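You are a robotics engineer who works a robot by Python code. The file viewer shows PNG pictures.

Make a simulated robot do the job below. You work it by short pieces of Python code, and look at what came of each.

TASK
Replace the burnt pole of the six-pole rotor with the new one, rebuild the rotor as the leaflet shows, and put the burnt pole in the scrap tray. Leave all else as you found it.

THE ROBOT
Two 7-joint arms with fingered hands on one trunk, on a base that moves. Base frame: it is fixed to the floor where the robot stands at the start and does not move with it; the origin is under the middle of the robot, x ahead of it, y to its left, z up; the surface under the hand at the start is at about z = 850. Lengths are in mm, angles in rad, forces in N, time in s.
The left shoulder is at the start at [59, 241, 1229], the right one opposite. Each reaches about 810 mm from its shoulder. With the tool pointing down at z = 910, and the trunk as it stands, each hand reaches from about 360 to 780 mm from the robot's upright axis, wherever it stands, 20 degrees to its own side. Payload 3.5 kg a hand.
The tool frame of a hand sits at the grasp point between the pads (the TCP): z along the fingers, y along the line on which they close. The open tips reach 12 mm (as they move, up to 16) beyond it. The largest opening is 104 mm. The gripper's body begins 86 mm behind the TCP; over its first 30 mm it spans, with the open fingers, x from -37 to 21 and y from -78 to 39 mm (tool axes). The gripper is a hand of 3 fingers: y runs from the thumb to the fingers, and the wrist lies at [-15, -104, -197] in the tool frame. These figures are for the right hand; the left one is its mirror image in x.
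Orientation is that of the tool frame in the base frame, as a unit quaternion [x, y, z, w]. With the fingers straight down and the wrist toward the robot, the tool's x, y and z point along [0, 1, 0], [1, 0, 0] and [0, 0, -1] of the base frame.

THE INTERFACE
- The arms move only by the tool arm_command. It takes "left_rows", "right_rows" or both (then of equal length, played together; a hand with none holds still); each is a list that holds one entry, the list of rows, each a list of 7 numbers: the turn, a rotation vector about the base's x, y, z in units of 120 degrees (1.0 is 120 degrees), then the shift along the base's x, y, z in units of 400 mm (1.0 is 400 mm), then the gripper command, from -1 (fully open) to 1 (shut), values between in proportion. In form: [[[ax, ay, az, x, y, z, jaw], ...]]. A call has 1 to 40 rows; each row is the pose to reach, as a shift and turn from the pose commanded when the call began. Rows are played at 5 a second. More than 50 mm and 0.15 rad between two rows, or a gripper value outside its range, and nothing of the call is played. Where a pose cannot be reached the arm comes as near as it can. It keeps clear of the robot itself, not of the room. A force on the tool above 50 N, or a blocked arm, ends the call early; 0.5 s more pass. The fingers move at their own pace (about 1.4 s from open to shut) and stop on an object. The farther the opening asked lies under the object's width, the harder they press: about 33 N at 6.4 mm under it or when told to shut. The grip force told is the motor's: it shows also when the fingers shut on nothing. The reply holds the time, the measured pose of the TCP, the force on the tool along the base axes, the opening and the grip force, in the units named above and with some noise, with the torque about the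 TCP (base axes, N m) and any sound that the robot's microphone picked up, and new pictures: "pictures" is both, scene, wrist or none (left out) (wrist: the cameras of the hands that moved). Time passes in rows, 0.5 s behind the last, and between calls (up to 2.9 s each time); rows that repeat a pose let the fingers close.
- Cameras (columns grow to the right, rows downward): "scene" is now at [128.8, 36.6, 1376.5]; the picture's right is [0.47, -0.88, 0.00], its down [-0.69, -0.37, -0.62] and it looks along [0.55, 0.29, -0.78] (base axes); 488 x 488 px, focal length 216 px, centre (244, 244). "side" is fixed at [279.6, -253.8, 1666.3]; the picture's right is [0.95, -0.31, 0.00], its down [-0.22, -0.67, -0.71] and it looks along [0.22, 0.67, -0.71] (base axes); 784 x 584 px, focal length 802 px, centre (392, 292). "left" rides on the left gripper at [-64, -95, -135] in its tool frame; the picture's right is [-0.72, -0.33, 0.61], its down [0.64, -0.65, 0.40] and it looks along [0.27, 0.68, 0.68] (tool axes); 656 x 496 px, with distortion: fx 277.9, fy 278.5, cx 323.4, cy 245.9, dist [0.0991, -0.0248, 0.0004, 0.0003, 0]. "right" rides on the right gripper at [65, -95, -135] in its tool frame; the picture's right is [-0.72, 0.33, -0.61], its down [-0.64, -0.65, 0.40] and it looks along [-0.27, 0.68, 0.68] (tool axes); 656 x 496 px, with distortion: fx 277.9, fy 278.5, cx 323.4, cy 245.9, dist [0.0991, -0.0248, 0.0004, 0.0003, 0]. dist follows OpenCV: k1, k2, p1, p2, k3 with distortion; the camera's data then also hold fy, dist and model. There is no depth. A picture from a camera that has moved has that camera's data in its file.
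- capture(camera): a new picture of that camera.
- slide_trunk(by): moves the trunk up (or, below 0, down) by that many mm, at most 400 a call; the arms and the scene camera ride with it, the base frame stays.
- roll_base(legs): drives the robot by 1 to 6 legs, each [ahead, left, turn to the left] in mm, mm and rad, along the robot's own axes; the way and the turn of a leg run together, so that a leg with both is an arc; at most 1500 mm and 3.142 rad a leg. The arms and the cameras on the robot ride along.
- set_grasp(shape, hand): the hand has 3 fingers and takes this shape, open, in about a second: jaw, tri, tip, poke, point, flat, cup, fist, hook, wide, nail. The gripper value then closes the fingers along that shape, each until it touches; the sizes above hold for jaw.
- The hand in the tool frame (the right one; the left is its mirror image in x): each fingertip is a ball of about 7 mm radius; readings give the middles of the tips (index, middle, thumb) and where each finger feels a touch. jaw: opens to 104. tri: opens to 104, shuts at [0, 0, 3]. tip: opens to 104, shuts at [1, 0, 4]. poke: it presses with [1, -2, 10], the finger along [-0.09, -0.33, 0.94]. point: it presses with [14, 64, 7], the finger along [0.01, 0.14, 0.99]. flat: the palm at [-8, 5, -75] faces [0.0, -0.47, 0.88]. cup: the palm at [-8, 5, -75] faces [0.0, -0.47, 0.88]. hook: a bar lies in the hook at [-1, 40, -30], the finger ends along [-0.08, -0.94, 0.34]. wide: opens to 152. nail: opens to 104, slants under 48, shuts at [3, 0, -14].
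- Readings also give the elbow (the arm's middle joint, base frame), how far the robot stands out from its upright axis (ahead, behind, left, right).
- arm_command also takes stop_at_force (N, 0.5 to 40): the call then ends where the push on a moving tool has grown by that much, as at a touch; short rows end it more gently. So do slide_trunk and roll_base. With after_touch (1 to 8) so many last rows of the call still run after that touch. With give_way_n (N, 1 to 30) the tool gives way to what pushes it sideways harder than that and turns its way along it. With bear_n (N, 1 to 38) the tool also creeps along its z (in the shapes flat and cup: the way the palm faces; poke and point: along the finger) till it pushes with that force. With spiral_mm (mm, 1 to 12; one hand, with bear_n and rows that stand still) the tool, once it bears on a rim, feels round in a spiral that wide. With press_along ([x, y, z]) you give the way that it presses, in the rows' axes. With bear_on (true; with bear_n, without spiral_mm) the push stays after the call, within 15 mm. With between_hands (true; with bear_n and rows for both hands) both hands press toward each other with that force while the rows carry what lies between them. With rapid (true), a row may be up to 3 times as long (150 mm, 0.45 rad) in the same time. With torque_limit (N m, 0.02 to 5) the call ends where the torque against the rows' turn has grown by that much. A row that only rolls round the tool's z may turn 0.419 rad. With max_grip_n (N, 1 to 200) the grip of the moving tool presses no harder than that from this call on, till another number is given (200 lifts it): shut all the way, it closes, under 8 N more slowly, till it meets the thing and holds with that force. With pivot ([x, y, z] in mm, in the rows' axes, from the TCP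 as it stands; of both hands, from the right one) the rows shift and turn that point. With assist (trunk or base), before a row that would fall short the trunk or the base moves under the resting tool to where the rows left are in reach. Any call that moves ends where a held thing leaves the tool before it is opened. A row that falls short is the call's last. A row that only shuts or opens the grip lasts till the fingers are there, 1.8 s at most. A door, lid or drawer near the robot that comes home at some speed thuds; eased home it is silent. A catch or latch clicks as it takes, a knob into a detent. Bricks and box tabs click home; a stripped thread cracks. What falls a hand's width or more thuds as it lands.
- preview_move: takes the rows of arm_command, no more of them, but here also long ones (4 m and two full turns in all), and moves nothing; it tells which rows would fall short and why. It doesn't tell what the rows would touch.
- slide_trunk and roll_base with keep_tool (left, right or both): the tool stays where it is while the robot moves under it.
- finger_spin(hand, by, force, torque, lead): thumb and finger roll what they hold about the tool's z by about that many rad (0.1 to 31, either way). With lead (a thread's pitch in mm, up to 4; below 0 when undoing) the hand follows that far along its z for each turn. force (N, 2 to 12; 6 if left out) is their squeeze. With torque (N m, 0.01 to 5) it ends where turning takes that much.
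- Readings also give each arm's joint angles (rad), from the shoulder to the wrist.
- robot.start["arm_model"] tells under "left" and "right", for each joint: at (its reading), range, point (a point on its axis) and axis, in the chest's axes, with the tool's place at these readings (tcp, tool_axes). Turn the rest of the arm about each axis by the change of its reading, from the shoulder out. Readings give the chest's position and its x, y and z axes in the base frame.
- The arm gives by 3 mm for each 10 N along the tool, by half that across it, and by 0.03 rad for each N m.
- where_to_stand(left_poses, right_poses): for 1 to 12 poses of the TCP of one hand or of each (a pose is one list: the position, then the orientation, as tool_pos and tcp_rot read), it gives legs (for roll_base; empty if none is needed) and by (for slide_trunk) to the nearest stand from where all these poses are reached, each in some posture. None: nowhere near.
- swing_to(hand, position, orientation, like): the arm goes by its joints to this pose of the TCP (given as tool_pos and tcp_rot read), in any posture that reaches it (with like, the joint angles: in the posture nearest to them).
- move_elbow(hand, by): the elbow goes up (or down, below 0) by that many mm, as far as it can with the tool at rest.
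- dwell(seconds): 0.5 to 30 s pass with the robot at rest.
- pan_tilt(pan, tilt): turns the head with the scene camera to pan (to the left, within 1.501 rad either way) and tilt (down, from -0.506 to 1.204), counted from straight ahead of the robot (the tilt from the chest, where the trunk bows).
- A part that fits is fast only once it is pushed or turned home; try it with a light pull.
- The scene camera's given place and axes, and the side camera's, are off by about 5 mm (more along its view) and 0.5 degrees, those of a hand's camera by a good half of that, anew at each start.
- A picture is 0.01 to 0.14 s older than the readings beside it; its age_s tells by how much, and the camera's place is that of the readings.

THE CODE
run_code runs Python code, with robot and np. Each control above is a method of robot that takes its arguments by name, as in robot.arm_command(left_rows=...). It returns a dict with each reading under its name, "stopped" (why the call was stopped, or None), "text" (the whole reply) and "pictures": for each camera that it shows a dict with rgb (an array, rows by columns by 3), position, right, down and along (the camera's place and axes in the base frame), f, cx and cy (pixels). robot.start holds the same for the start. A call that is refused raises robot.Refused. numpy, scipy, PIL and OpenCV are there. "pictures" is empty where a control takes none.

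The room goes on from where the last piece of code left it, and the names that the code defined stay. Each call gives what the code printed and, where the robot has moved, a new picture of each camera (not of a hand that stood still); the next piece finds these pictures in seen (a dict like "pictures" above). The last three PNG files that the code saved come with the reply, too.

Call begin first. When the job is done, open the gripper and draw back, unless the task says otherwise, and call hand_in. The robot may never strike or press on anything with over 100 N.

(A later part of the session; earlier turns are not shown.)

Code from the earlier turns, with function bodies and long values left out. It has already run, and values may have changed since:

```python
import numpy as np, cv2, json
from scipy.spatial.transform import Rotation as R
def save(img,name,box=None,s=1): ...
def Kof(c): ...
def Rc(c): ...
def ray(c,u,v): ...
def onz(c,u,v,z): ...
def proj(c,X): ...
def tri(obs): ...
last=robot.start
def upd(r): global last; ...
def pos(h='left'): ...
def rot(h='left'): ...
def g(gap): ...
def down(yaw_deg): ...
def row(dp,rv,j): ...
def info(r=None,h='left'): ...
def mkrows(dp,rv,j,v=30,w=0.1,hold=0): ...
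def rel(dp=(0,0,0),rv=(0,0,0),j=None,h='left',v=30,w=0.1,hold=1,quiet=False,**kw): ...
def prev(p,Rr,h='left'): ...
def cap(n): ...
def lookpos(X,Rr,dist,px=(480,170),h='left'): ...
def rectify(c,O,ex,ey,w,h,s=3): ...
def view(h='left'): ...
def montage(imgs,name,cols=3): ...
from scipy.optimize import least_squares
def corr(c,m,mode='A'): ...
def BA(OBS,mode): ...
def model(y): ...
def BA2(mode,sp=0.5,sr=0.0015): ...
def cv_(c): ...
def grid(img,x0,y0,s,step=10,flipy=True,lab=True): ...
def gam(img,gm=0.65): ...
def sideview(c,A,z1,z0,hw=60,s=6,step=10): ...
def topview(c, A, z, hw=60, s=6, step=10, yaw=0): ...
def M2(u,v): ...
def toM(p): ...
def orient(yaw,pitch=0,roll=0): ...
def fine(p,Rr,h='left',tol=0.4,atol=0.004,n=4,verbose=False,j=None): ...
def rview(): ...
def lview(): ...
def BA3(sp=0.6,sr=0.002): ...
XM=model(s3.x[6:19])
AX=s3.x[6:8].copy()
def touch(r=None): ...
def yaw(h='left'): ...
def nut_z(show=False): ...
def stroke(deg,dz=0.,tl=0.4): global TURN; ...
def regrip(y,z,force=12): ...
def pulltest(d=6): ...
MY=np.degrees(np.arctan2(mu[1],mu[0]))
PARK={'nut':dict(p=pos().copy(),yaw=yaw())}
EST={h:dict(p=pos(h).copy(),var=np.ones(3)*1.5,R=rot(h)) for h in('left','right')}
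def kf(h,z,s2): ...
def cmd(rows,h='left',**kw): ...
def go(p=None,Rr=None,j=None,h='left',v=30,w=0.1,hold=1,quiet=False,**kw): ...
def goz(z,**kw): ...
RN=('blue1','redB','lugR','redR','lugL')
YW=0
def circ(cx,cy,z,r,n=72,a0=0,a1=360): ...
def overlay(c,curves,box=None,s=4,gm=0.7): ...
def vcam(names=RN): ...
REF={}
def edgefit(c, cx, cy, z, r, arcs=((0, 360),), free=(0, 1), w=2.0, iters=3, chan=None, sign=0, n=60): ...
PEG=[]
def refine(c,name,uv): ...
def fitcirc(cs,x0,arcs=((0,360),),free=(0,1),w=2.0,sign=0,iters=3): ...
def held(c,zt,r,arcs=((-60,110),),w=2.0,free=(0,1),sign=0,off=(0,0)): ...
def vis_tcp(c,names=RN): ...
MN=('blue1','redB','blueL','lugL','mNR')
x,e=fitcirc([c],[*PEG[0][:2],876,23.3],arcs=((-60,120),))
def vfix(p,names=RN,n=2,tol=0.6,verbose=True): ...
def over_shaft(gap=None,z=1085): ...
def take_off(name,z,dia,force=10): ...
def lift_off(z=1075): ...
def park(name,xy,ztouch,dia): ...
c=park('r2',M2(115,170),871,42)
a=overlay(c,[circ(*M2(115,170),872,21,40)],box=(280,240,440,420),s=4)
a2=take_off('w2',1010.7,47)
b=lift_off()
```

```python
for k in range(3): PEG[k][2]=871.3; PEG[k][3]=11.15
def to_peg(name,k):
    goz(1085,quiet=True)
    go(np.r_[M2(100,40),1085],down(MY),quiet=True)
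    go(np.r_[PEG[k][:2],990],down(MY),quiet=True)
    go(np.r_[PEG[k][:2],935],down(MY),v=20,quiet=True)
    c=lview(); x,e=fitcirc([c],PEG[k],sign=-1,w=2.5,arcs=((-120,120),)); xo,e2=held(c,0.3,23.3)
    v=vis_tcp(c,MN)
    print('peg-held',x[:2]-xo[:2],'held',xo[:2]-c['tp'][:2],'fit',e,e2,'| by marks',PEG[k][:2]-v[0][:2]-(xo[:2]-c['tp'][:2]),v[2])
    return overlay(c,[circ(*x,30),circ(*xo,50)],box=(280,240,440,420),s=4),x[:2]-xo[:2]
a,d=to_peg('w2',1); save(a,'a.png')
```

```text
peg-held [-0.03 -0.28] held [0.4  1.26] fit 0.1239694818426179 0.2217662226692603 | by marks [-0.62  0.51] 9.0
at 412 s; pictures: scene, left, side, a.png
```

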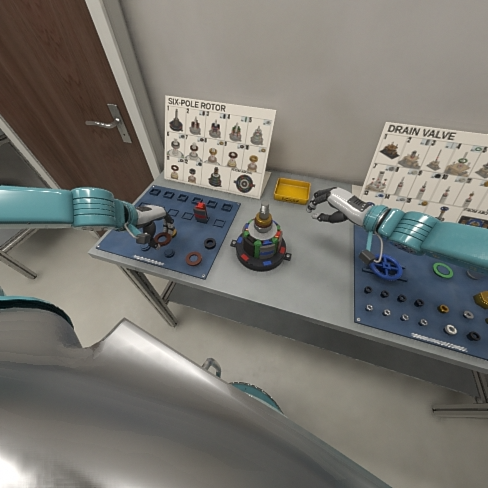

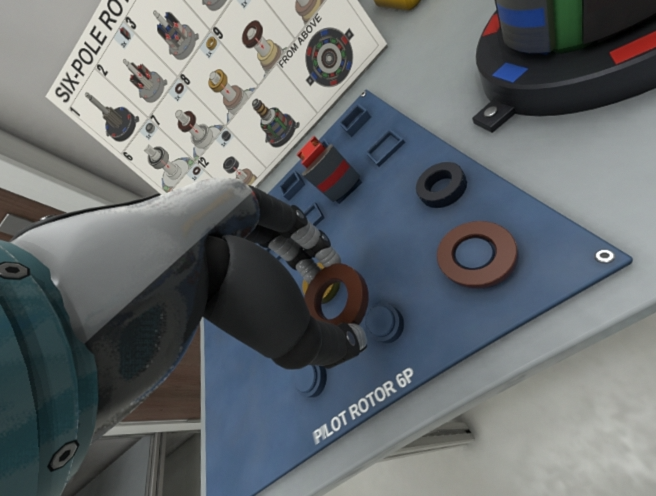

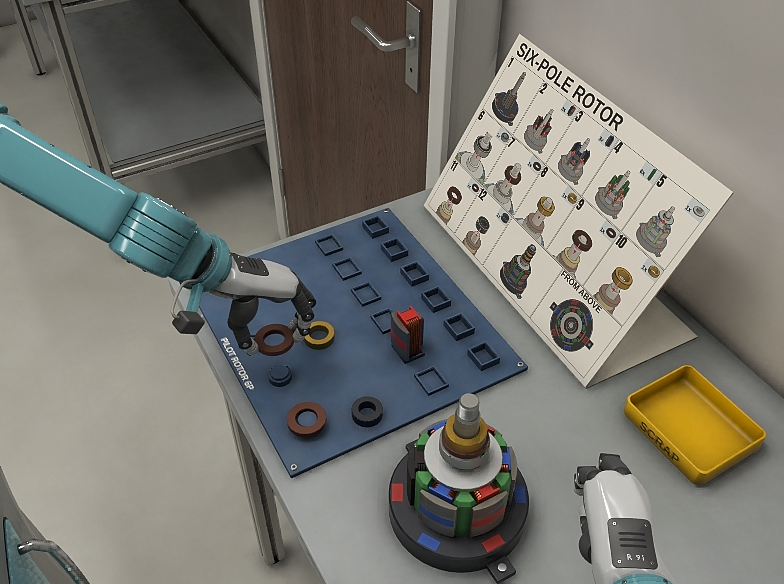

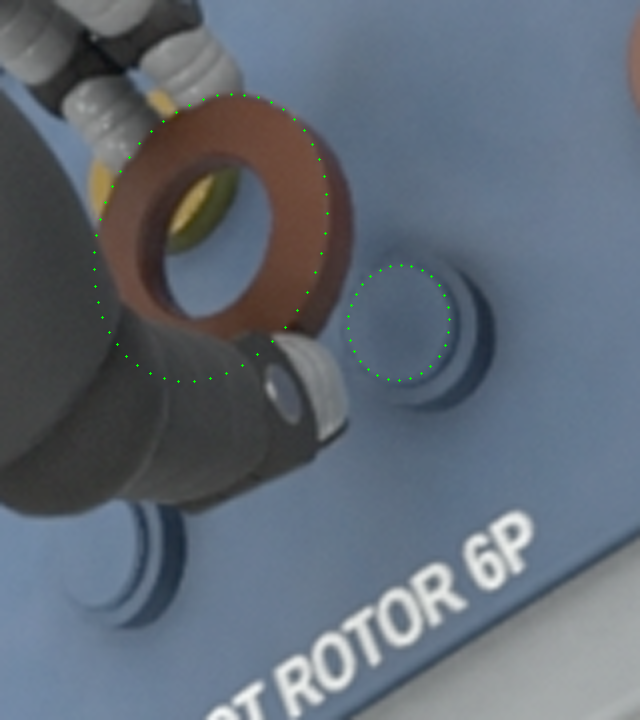

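```python
def onto_peg(name,k,d):
    rel(np.r_[d,886-EST['left']['p'][2]],v=12,quiet=True)
    r=rel((0,0,-18),v=1.0,hold=0,stop_at_force=2); touch()
    c=lview(); a=overlay(c,[circ(*PEG[k],30)],box=(280,240,440,420),s=4)
    if r['stopped'] and pos()[2]<876.5:
        PARK[name]=dict(p=EST['left']['p'].copy(),rd=pos().copy(),yaw=yaw(),c=c)
        rel(j=g(64),hold=3,quiet=True); rel((0,0,35),v=10,quiet=True); print('released')
    c=lview(); return [a,overlay(c,[circ(*PEG[k],30),circ(*PEG[k][:2],875.5,23.3,40)],box=(280,240,440,420),s=4)]
montage(onto_peg('w2',1,d),'a.png',2)
```

```text
t=416.2 left pos [358.8 414.9 875.6] yaw 10.4 z [0.0, 0.0, -1.0] F [1.0, -0.3, 1.7] M [-0.02, 0.02, -0.01] gap 40.4 grip 10.3 stop: stopped in row 14 (left hand): the force on the tool changed by as much as was asked; the commanded pose now lies on the row's line, as far along as the tool got
   tips [[-9.3, 26.8, 3.8], [8.8, 27.7, 4.2], [-0.3, -29.0, 3.3]] touch [[-8.3, 21.3, 4.4], [7.5, 23.4, 4.0], [1.1, -23.6, 2.8]] meanF None []
released
at 419 s; pictures: scene, left, side, a.png
```

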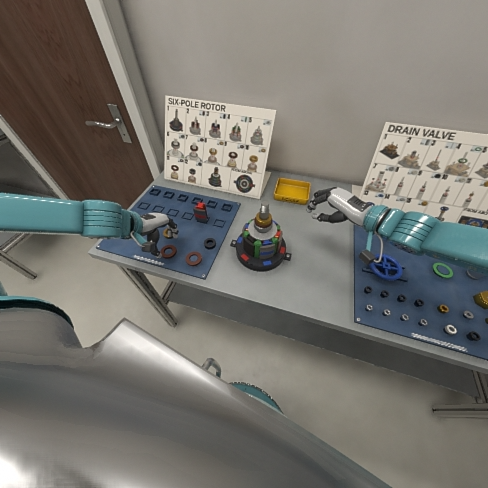

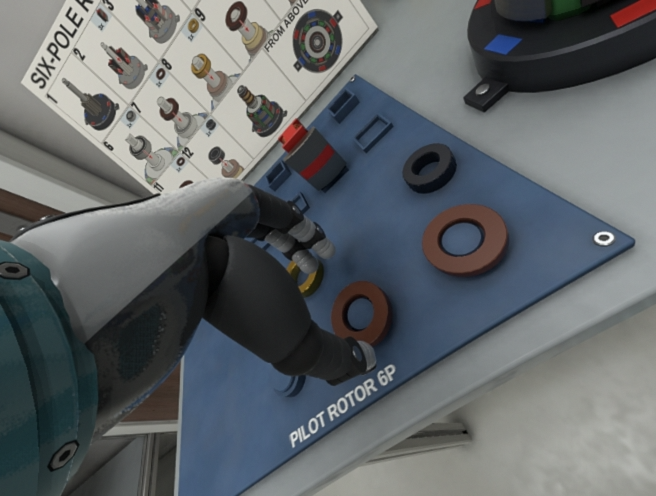

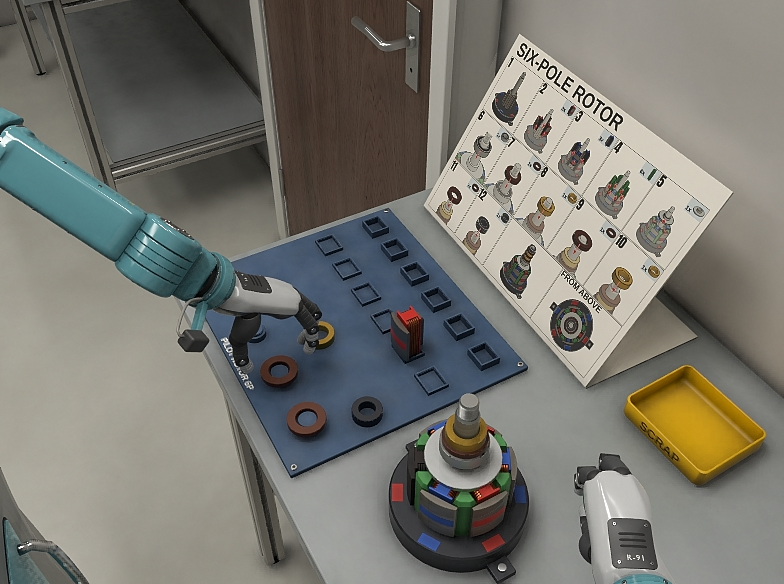

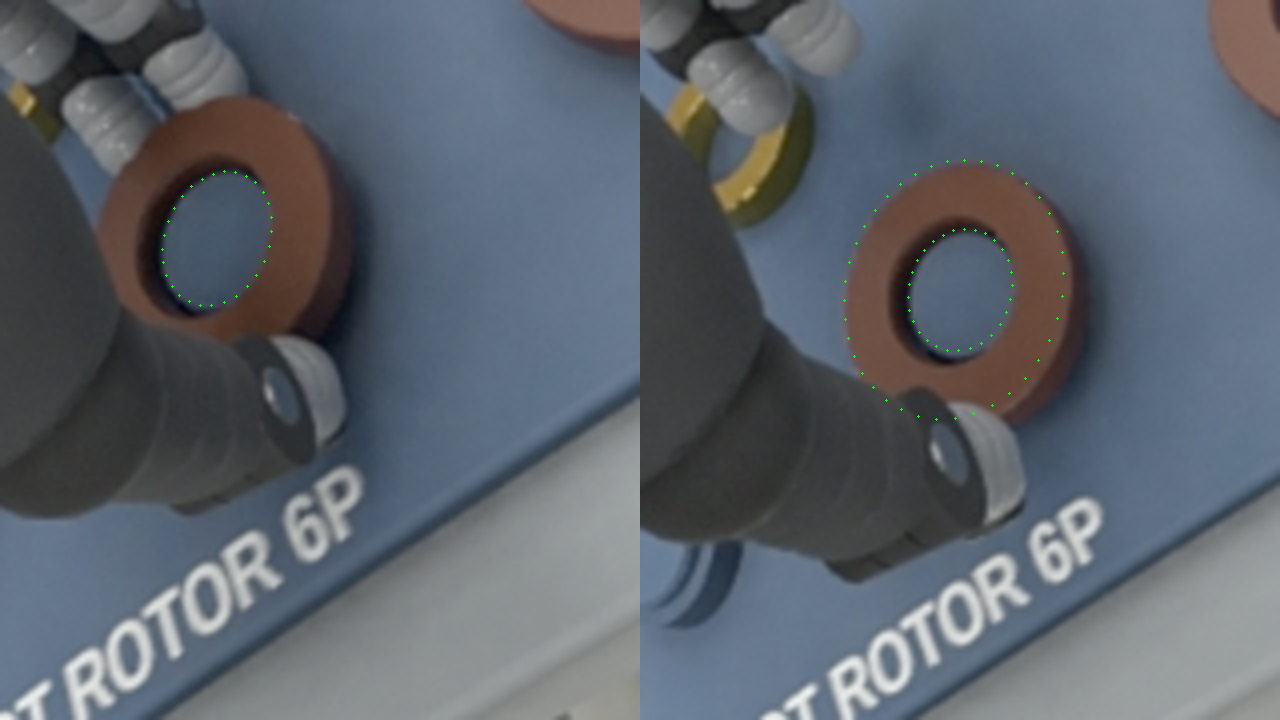

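```python
goz(990,quiet=True); go(np.r_[M2(100,40),1085],down(MY),quiet=True)
a=take_off('r1',1003.3,42); b=lift_off(); montage([a,b],'a.png',2)
if last['stopped'] is None and last['left_grip_force']>5:
    c=park('r1',M2(120,245),871,42)
```

```text
vis [ 508.42  175.53 1058.25] [-0.08 -0.01  0.02] 0.14 est [ 508.42  175.53 1058.25]
   vis [ 507.83  175.18 1003.  ] [-0.16 -0.01 -0.03] 0.22 est [ 508.15  175.34 1003.25]
t=430.0 left pos [ 508.3  175.4 1002.7] yaw 0.2 z [-0.001, -0.001, -1.0] F [0.4, 0.9, -0.4] M [0.01, -0.01, -0.02] gap 35.0 grip 9.6 stop: None
   tips [[-9.5, 23.7, 4.4], [9.1, 24.4, 3.8], [-0.2, -24.9, 3.4]] touch [[-7.0, 18.3, 4.1], [6.8, 19.4, 3.4], [0.5, -20.5, 3.3]] meanF [0.75, 0.15, 0.07] []
   grip at [ 508.35  174.98 1002.7 ]
t=434.2 left pos [ 508.5  173.4 1076.2] yaw 0.2 z [-0.001, -0.001, -1.0] F [-0.4, 0.2, -0.7] M [-0.02, -0.03, 0.01] gap 35.1 grip 10.3 stop: None
   tips [[-9.5, 23.7, 4.4], [9.1, 24.4, 3.8], [-0.2, -24.9, 3.4]] touch [[-6.8, 18.3, 4.2], [7.1, 20.0, 4.7], [0.1, -21.2, 2.5]] meanF None []
t=443.9 left pos [419.4 542.5 870.2] yaw 10.3 z [0.002, -0.001, -1.0] F [-0.3, 0.1, 1.3] M [0.02, -0.01, 0.01] gap 33.4 grip 10.0 stop: stopped in row 12 (left hand): the force on the tool changed by as much as was asked; the commanded pose now lies on the row's line, as far along as the tool got
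   tips [[-8.9, 23.0, 3.8], [9.1, 24.4, 3.8], [0.1, -26.9, 3.0]] touch [[-7.5, 18.1, 3.3], [7.4, 18.4, 4.8], [-0.8, -20.4, 3.1]] meanF None []
at 447 s; pictures: scene, left, side, a.png
```

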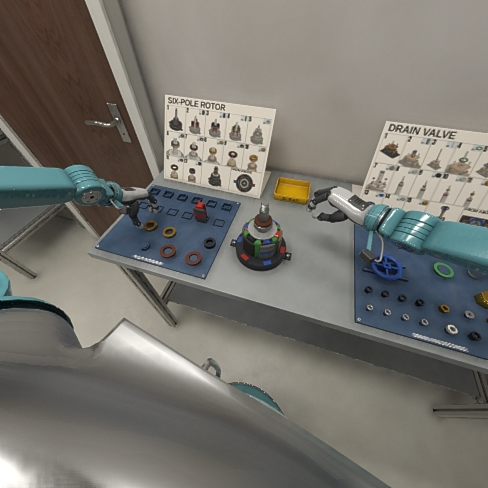

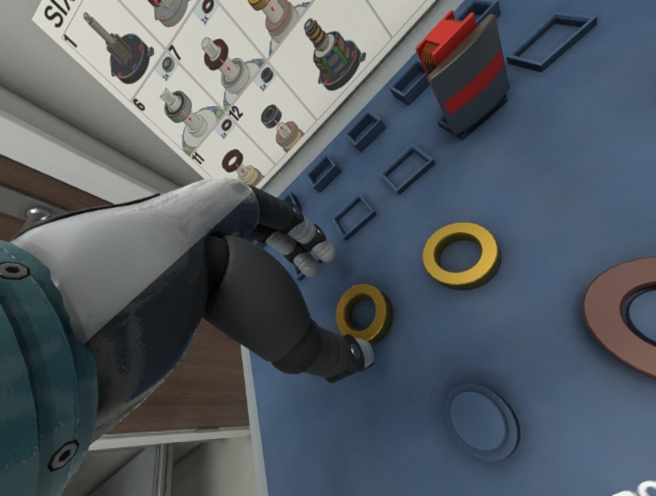

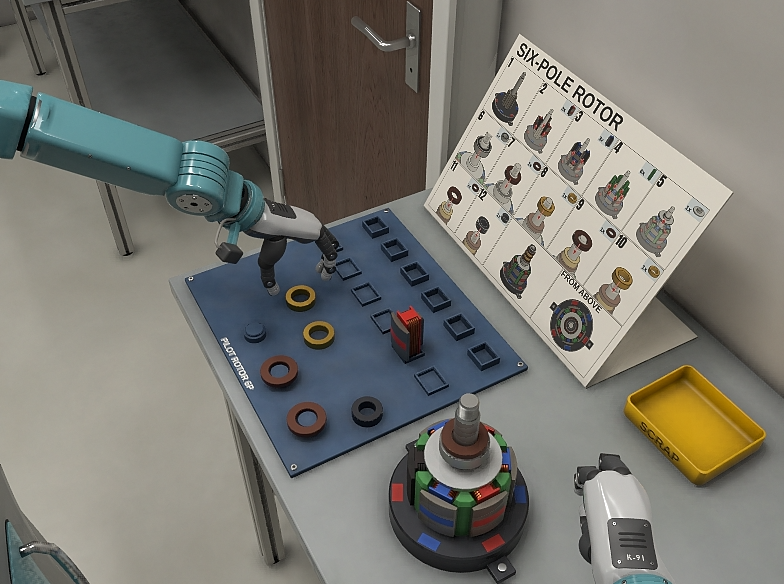

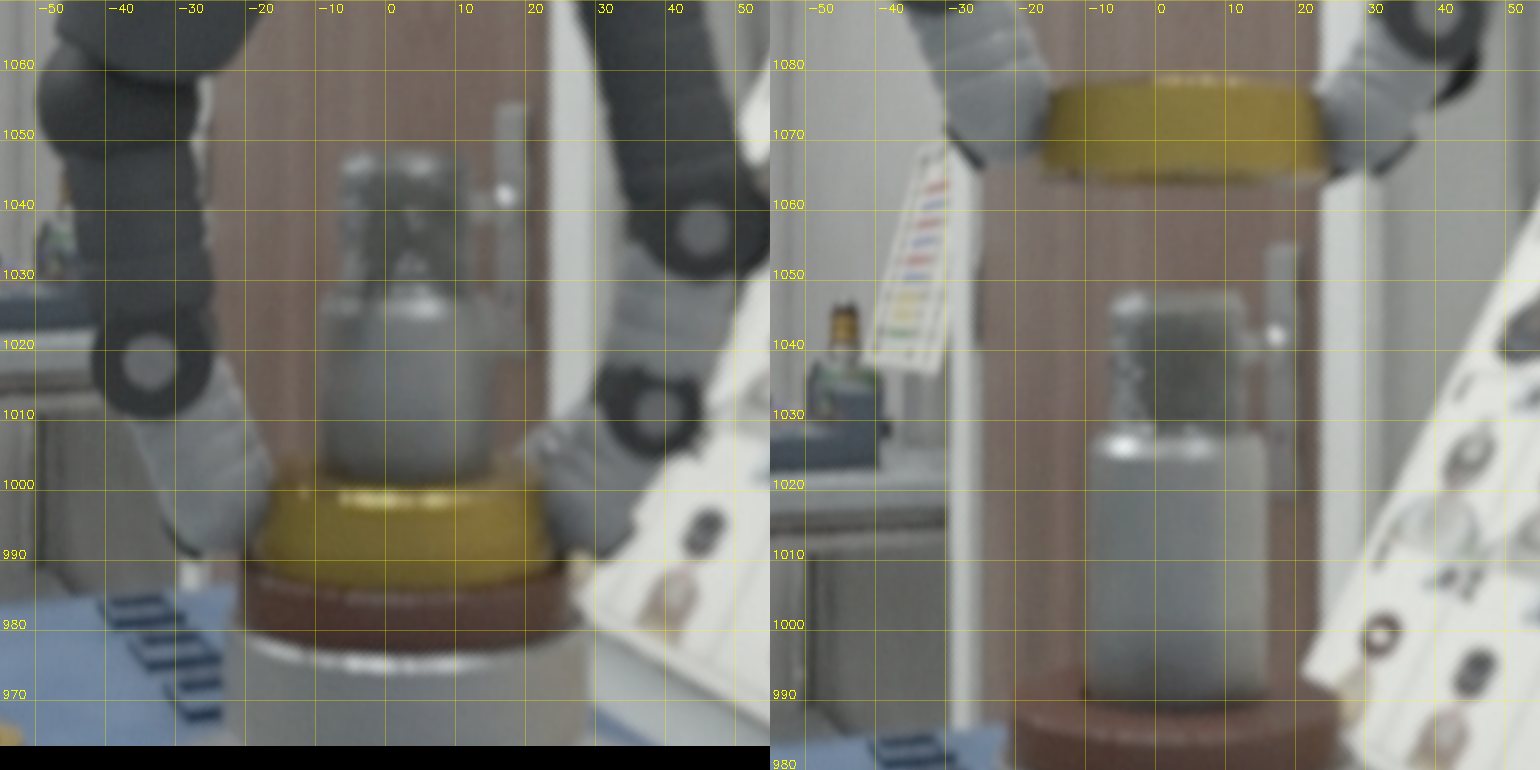

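```python
goz(990,quiet=True); go(np.r_[M2(100,40),1085],down(MY),quiet=True)
a=take_off('w1',992.6,47); save(a,'a.png')
```

```text
vis [ 506.99  177.43 1057.84] [-0.08 -0.01  0.09] 0.12 est [ 506.99  177.43 1057.84]
   vis [507.91 174.48 992.4 ] [-0.18 -0.07 -0.12] 0.29 est [507.7  175.47 992.86]
t=458.4 left pos [508.6 173.6 993.2] yaw 0.3 z [0.004, 0.001, -1.0] F [2.0, -0.1, 0.8] M [-0.03, -0.04, 0.0] gap 38.9 grip 9.9 stop: None
   tips [[-8.6, 26.8, 5.5], [8.1, 27.0, 3.4], [0.4, -28.9, 2.9]] touch [[-7.0, 22.3, 3.6], [6.8, 22.3, 5.4], [-0.3, -24.1, 3.4]] meanF [1.25, 0.27, 0.43] []
   grip at [508.41 174.52 992.48]
at 458 s; pictures: scene, left, side, a.png
```

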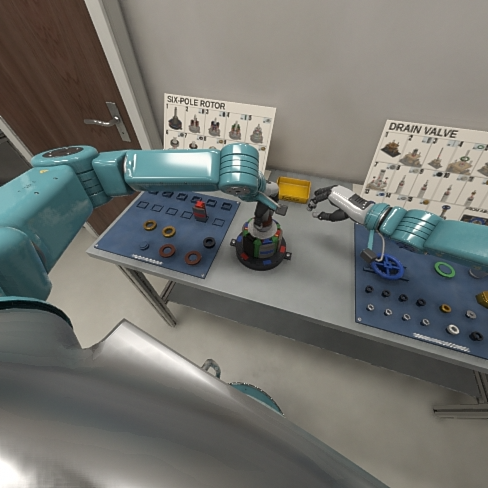

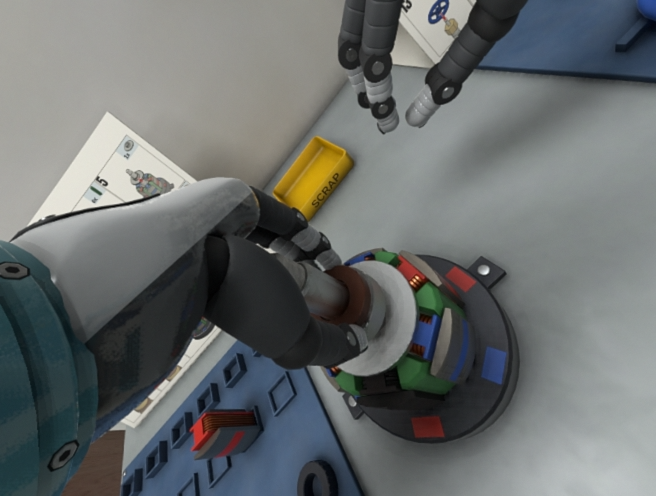

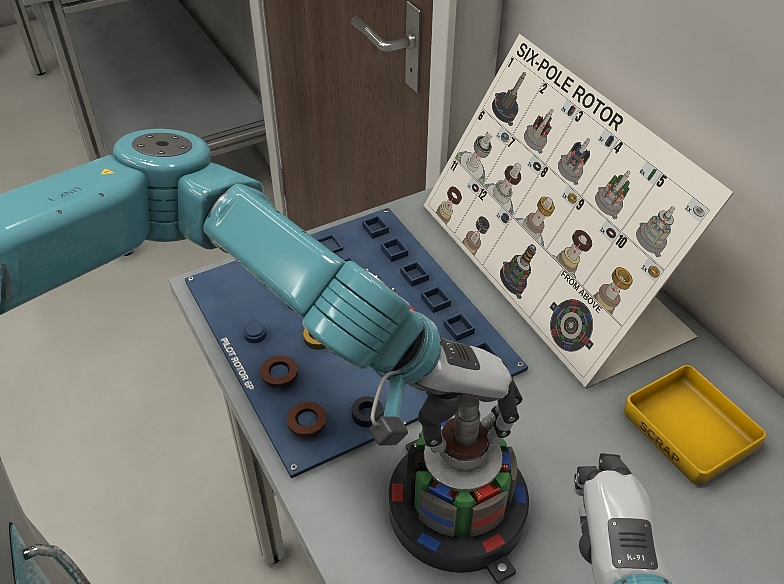

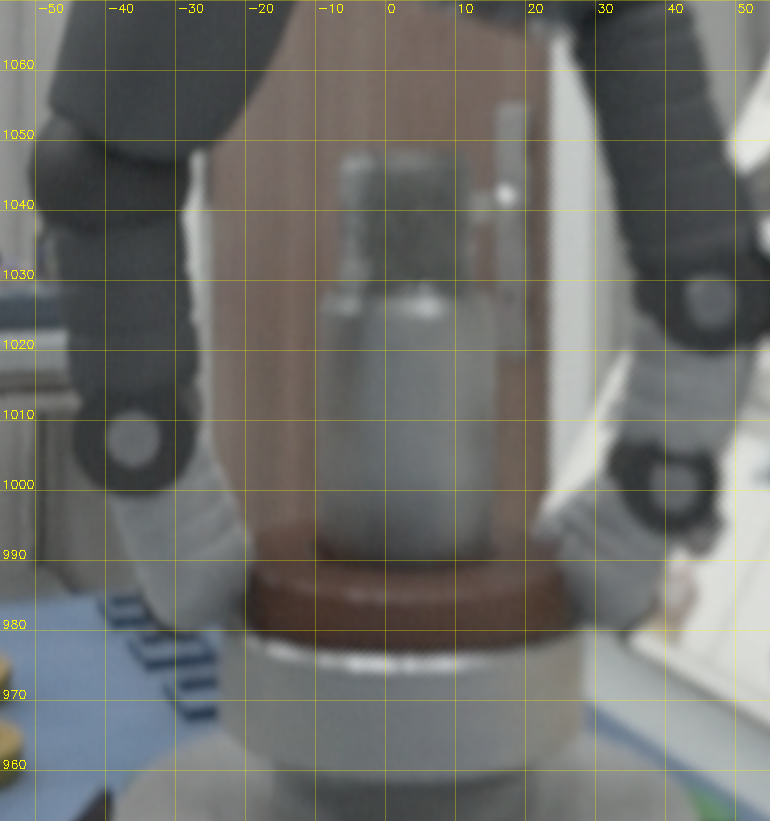

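```python
b=lift_off()
assert last['stopped'] is None and last['left_grip_force']>5
def to_peg(name,k,zt=0.3):
    goz(1085,quiet=True)
    go(np.r_[M2(100,40),1085],down(MY),quiet=True)
    go(np.r_[PEG[k][:2],990],down(MY),quiet=True)
    go(np.r_[PEG[k][:2],935],down(MY),v=20,quiet=True)
    c=lview(); x,e=fitcirc([c],PEG[k],sign=-1,w=2.5,arcs=((-120,120),)); xo,e2=held(c,zt,23.3)
    print('peg-held',x[:2]-xo[:2],'held',xo[:2]-c['tp'][:2],'fit',e,e2)
    return overlay(c,[circ(*x,30),circ(*xo,50)],box=(280,240,440,420),s=4),x[:2]-xo[:2]
a,d=to_peg('w1',2,-1.2); montage([b,a],'a.png',2)
```

```text
t=463.0 left pos [ 510.3  171.8 1073.6] yaw 0.2 z [0.001, 0.001, -1.0] F [0.2, 0.1, -0.5] M [0.01, -0.03, 0.02] gap 38.6 grip 9.4 stop: None
   tips [[-8.6, 26.8, 5.5], [8.1, 27.0, 3.4], [0.4, -30.2, 2.1]] touch [[-7.5, 21.3, 3.4], [6.8, 21.7, 4.2], [-0.6, -25.0, 2.9]] meanF None []
peg-held [0.35 1.66] held [-1.45 -0.13] fit 0.2524353955026258 0.22022885783091367
at 469 s; pictures: scene, left, side, a.png
```

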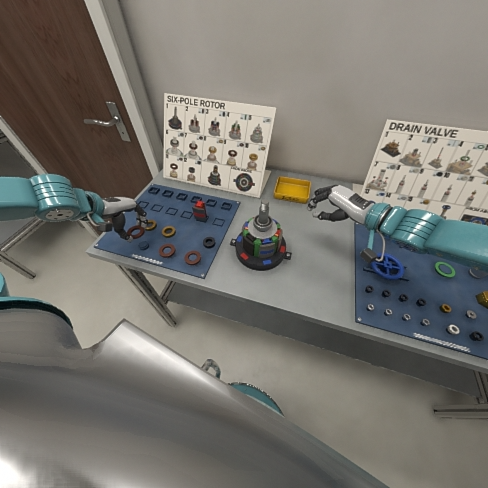

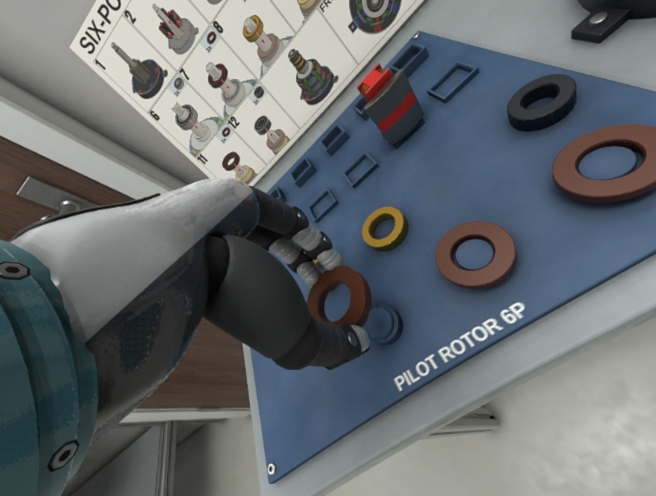

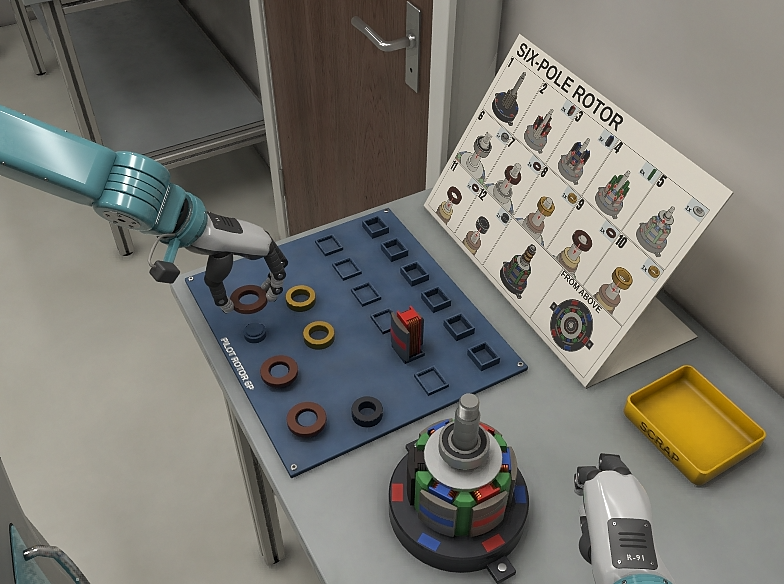

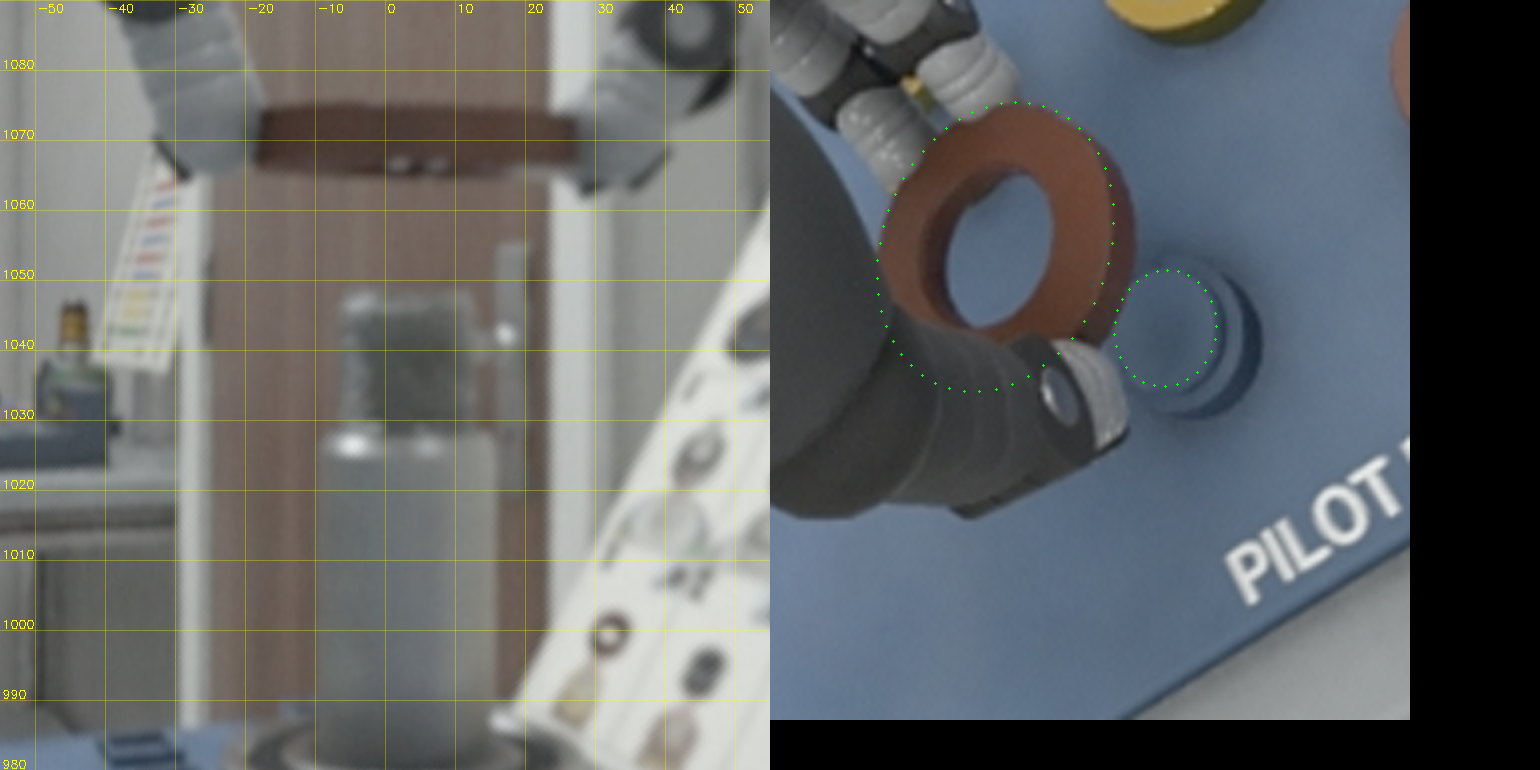

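```python
def onto_peg(name,k,d,zmax=876.5):
    rel(np.r_[d,887-EST['left']['p'][2]],v=12,quiet=True)
    r=rel((0,0,-18),v=1.0,hold=0,stop_at_force=2); touch()
    c=lview(); a=overlay(c,[circ(*PEG[k],30)],box=(280,240,440,420),s=4)
    if r['stopped'] and pos()[2]<zmax:
        PARK[name]=dict(p=EST['left']['p'].copy(),rd=pos().copy(),yaw=yaw(),c=c)
        rel(j=g(62),hold=3,quiet=True); rel((0,0,35),v=10,quiet=True); print('released')
    c=lview(); return [a,overlay(c,[circ(*PEG[k],30),circ(*PEG[k][:2],875.5,23.3,40)],box=(280,240,440,420),s=4)]
montage(onto_peg('w1',2,d,877.8),'a.png',2)
```

```text
t=472.9 left pos [346.2 501.2 878.6] yaw 10.5 z [-0.003, -0.0, -1.0] F [0.1, 0.1, -0.9] M [-0.03, 0.0, -0.02] gap 39.7 grip 9.7 stop: stopped in row 11 (left hand): the force on the tool changed by as much as was asked; the commanded pose now lies on the row's line, as far along as the tool got
   tips [[-7.7, 24.4, 2.3], [8.4, 25.9, 4.2], [0.1, -29.9, 2.6]] touch [[-7.2, 21.3, 4.2], [7.0, 22.3, 3.9], [0.1, -25.3, 3.3]] meanF None []
at 473 s; pictures: scene, left, side, a.png
```

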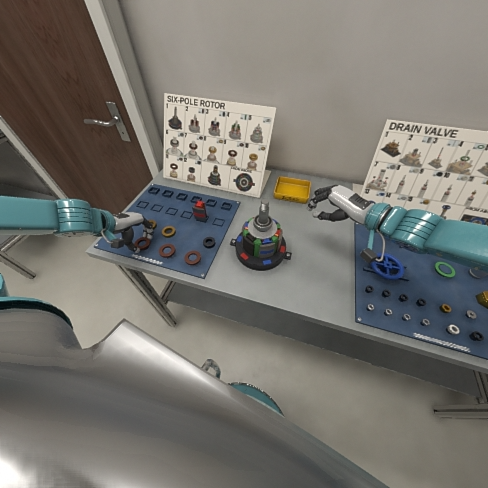

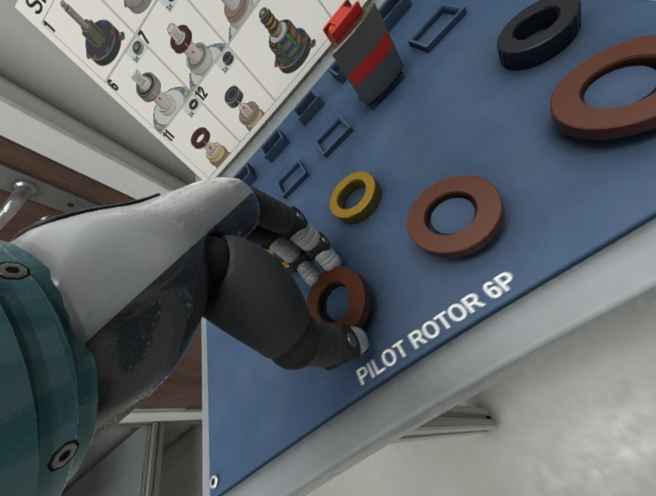

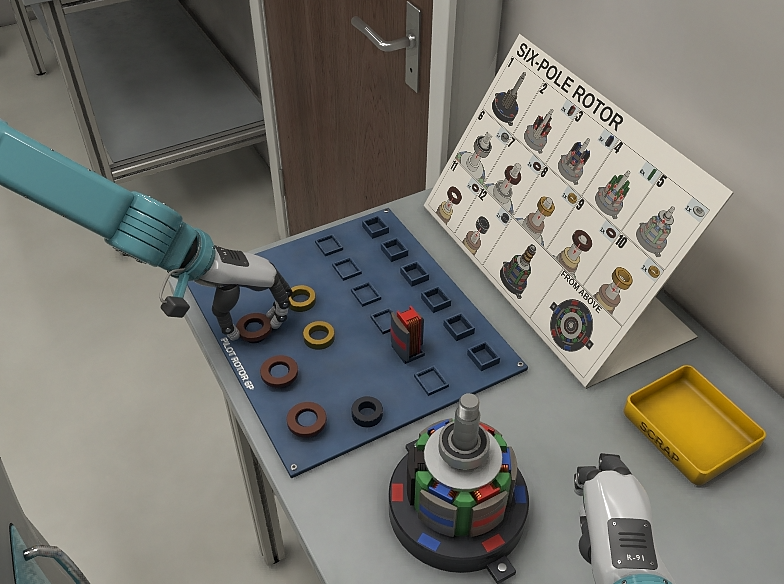

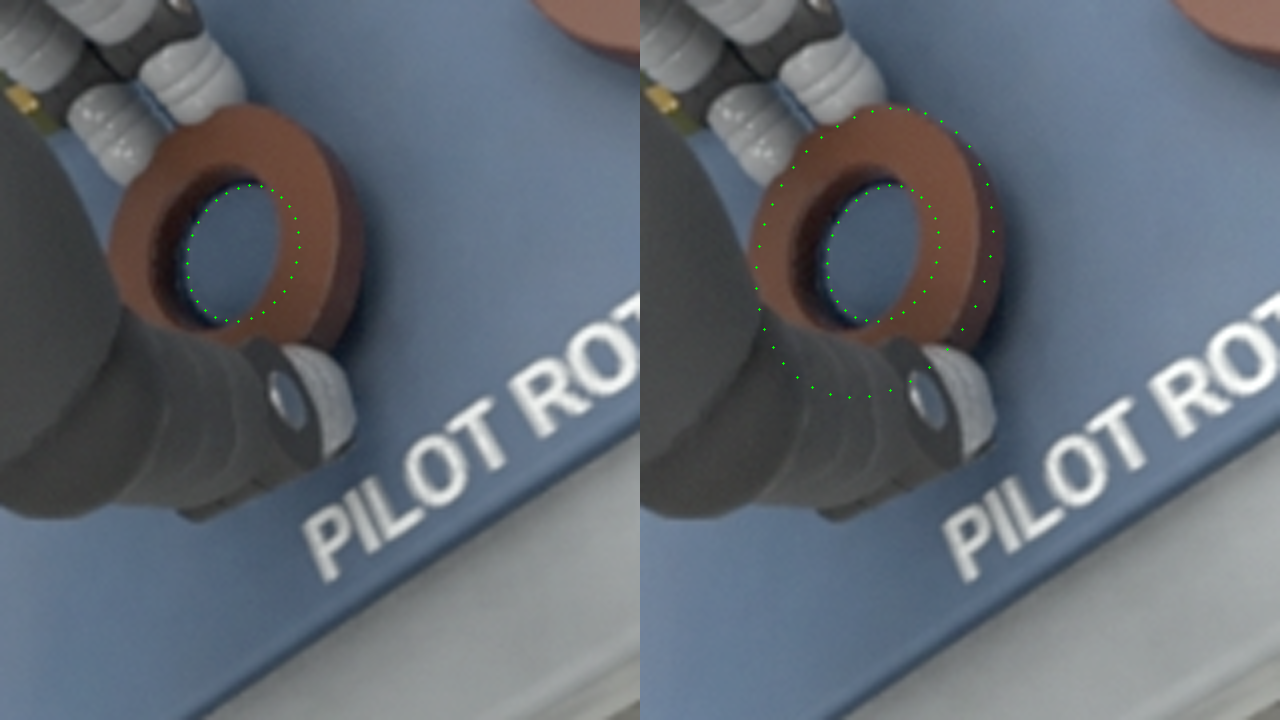

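```python
c=lview(); xo,e=held(c,-1.2,23.3); xh,e2=held(c,-1.2,12.9,arcs=((0,360),)); x,e3=fitcirc([c],PEG[2],sign=-1,w=1.5,arcs=((-20,150),))
print(xo[:2]-x[:2],xh[:2]-x[:2],x-PEG[2],e,e2,e3)
rel((0,0,4),v=4,quiet=True)
rel((-1.0,-1.2,3),v=4,quiet=True)
r=rel((0,0,-16),v=1.0,hold=0,stop_at_force=3); touch()
c=lview(); save(overlay(c,[circ(*PEG[2],30)],box=(280,240,440,420),s=4),'a.png')
```

```text
[0.25 0.23] [-0.41  0.98] [0.03 0.57 0.   0.  ] 0.27994876636098287 0.23548471938060828 0.16898771550564518
t=476.8 left pos [343.6 500.8 875.7] yaw 10.5 z [-0.003, -0.0, -1.0] F [0.0, 0.0, 0.9] M [0.01, -0.03, -0.01] gap 40.5 grip 10.2 stop: stopped in row 12 (left hand): the force on the tool changed by as much as was asked; the commanded pose now lies on the row's line, as far along as the tool got
   tips [[-9.2, 25.2, 4.2], [8.8, 25.1, 5.3], [0.1, -29.9, 2.6]] touch [[-8.0, 21.1, 3.7], [7.0, 22.2, 3.3], [0.6, -24.3, 2.9]] meanF None []
at 477 s; pictures: scene, side, a.png
```

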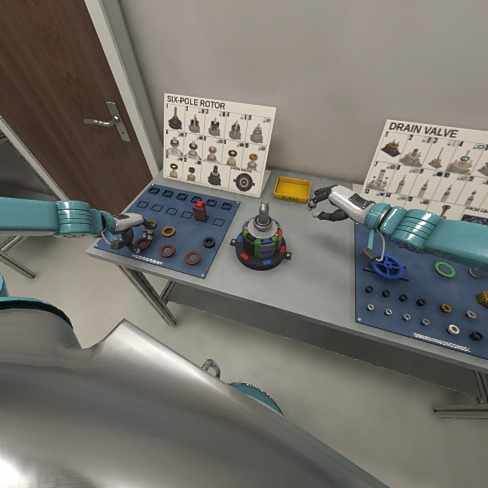

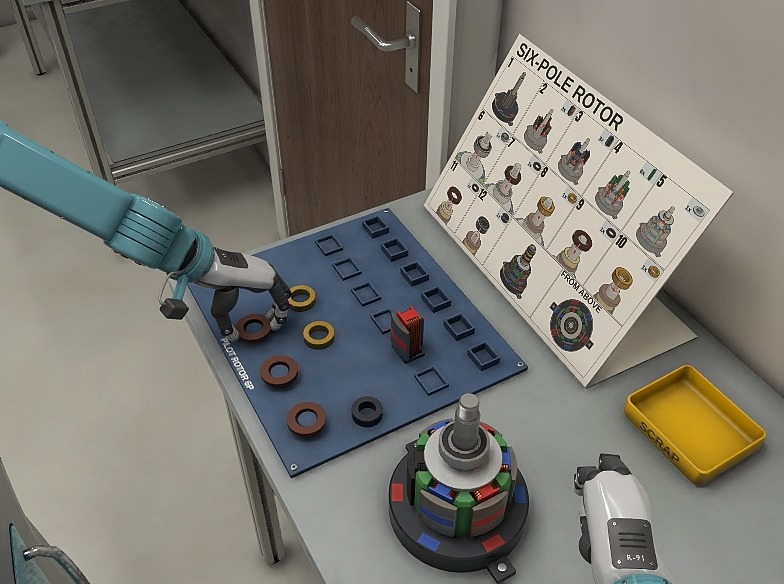

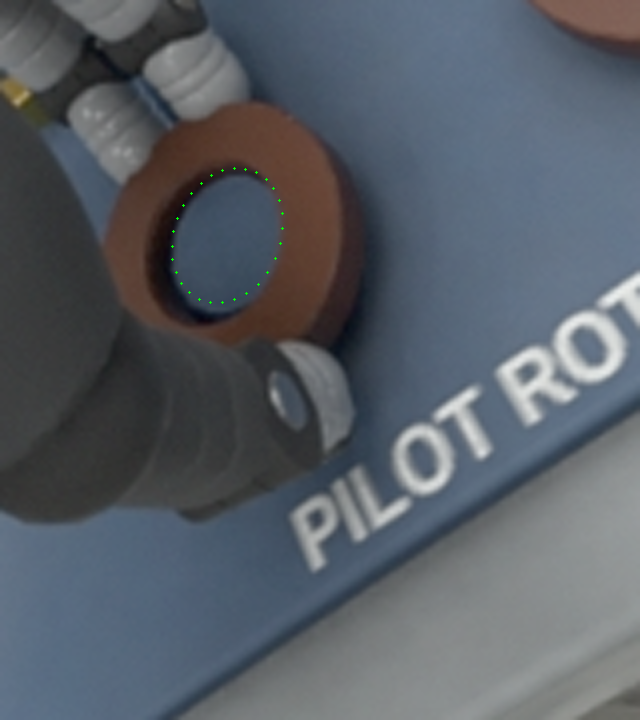

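```python
PARK['w1']=dict(p=EST['left']['p'].copy(),rd=pos().copy(),yaw=yaw(),c=c)
rel(j=g(62),hold=3,quiet=True); rel((0,0,35),v=10,quiet=True)
c=lview(); a=overlay(c,[circ(*PEG[2],30),circ(*PEG[2][:2],875.5,23.3,40)],box=(280,240,440,420),s=4)
goz(990,quiet=True); go(np.r_[M2(100,40),1085],down(MY),quiet=True)
b=take_off('brg',983.3,52,force=14); montage([a,b],'a.png',2)
```

```text
vis [ 507.53  176.44 1058.92] [-0.05 -0.01  0.05] 0.11 est [ 507.53  176.44 1058.92]
   vis [507.33 174.9  982.8 ] [-0.21 -0.06 -0.06] 0.3 est [507.9  174.31 982.72]
t=492.0 left pos [508.  174.3 984.1] yaw 0.2 z [-0.003, -0.003, -1.0] F [2.2, -0.2, -0.1] M [0.01, -0.05, -0.01] gap 43.3 grip 13.7 stop: None
   tips [[-8.6, 29.7, 3.5], [8.8, 29.6, 2.8], [0.6, -30.2, 3.3]] touch [[-7.4, 24.9, 4.2], [7.4, 25.3, 4.4], [0.2, -24.9, 3.6]] meanF [1.37, 0.03, 0.09] []
   grip at [508.16 174.83 983.  ]
at 492 s; pictures: scene, left, side, a.png
```

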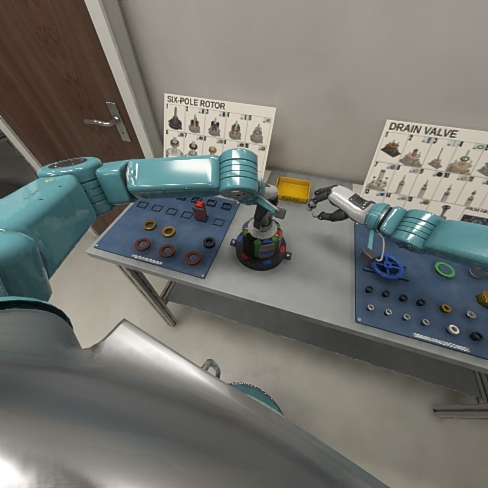

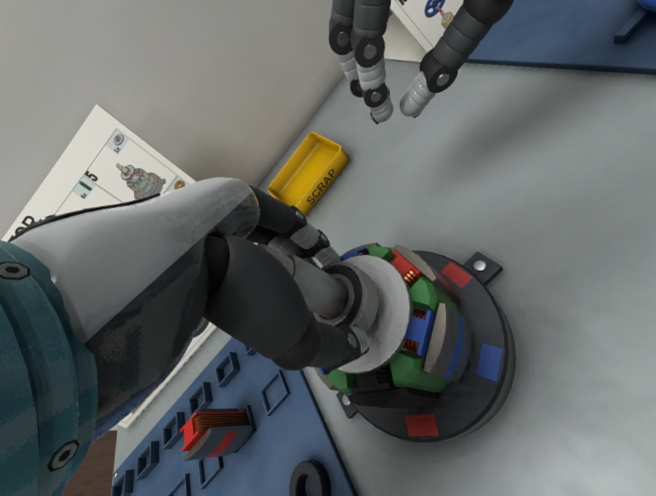

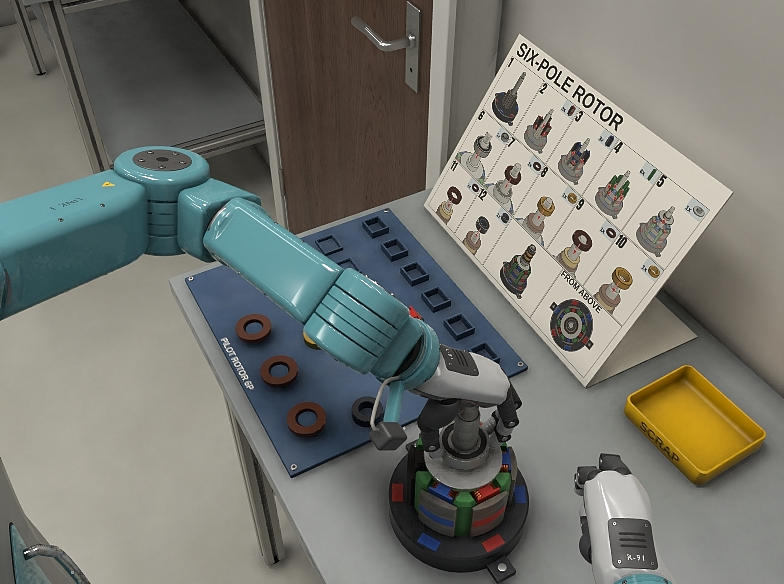

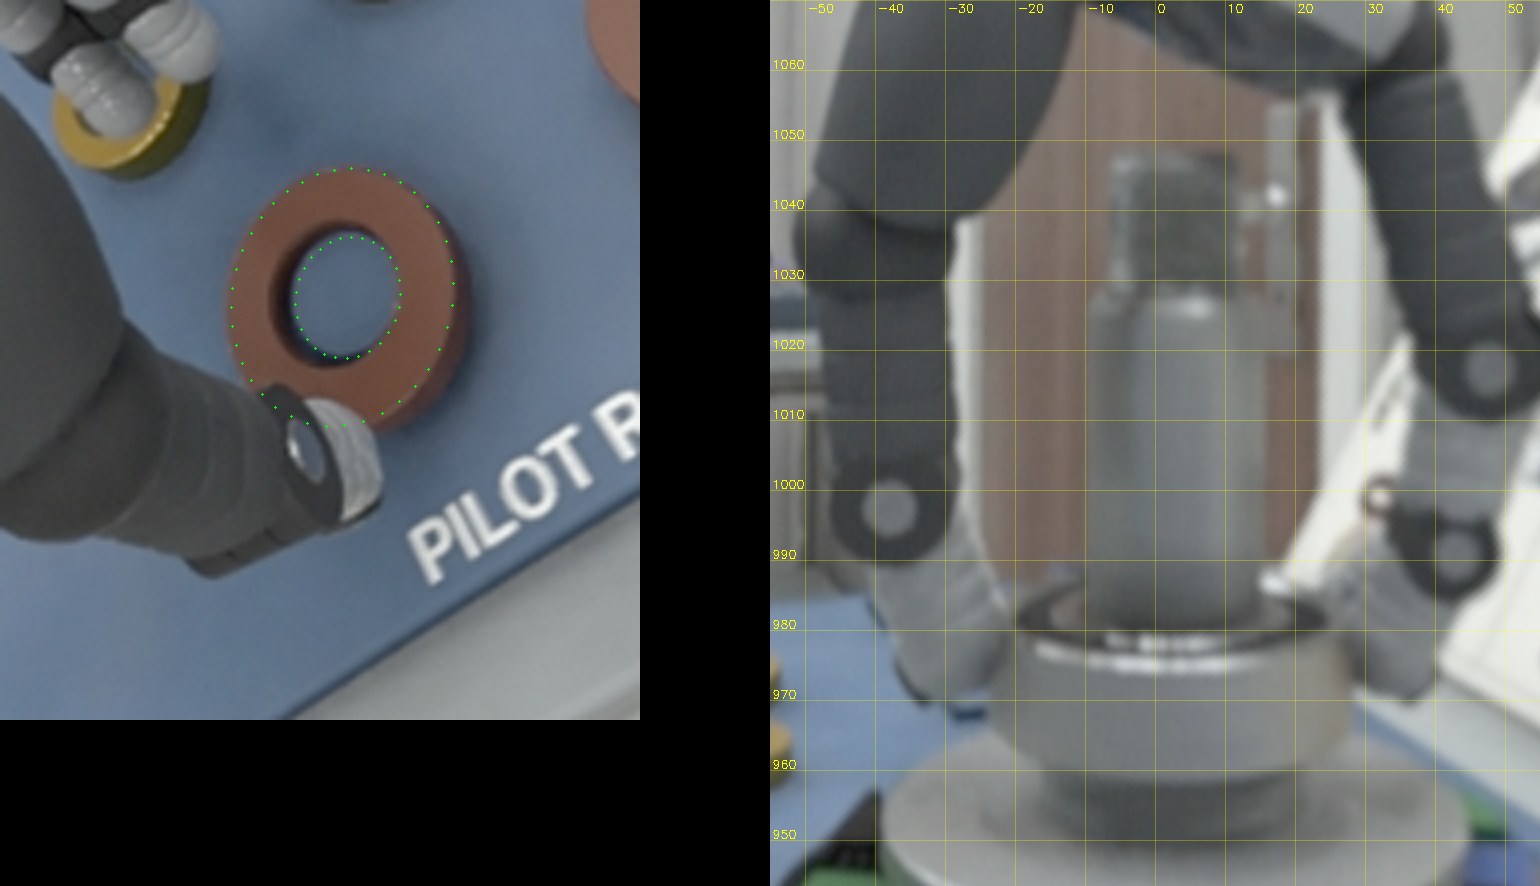

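```python
b=lift_off(1080); save(b,'a.png')
if last['stopped'] is None and last['left_grip_force']>5:
    c=park('brg',M2(115,315),874.5,52)
    save(sideview(rview(),AX,1060,920,70,7),'b.png')
```

```text
t=497.4 left pos [ 507.8  173.3 1082.8] yaw 0.2 z [-0.003, -0.003, -1.0] F [0.2, -0.3, -1.0] M [0.0, 0.01, -0.01] gap 43.3 grip 14.3 stop: None
   tips [[-7.7, 27.5, 3.9], [7.7, 29.5, 4.4], [-1.5, -31.1, 2.8]] touch [[-6.6, 23.0, 3.8], [7.6, 25.5, 4.0], [-1.6, -25.8, 2.8]] meanF None []
t=507.6 left pos [400.5 610.6 874.2] yaw 10.6 z [0.004, 0.002, -1.0] F [-0.3, 0.5, -0.3] M [0.02, 0.01, 0.01] gap 43.6 grip 14.1 stop: stopped in row 11 (left hand): the force on the tool changed by as much as was asked; the commanded pose now lies on the row's line, as far along as the tool got
   tips [[-7.7, 27.5, 3.9], [7.7, 29.5, 4.4], [0.0, -30.7, 3.2]] touch [[-7.2, 23.9, 3.7], [6.3, 24.6, 4.1], [0.5, -25.8, 2.7]] meanF None []
at 511 s; pictures: scene, left, side, a.png, b.png
```

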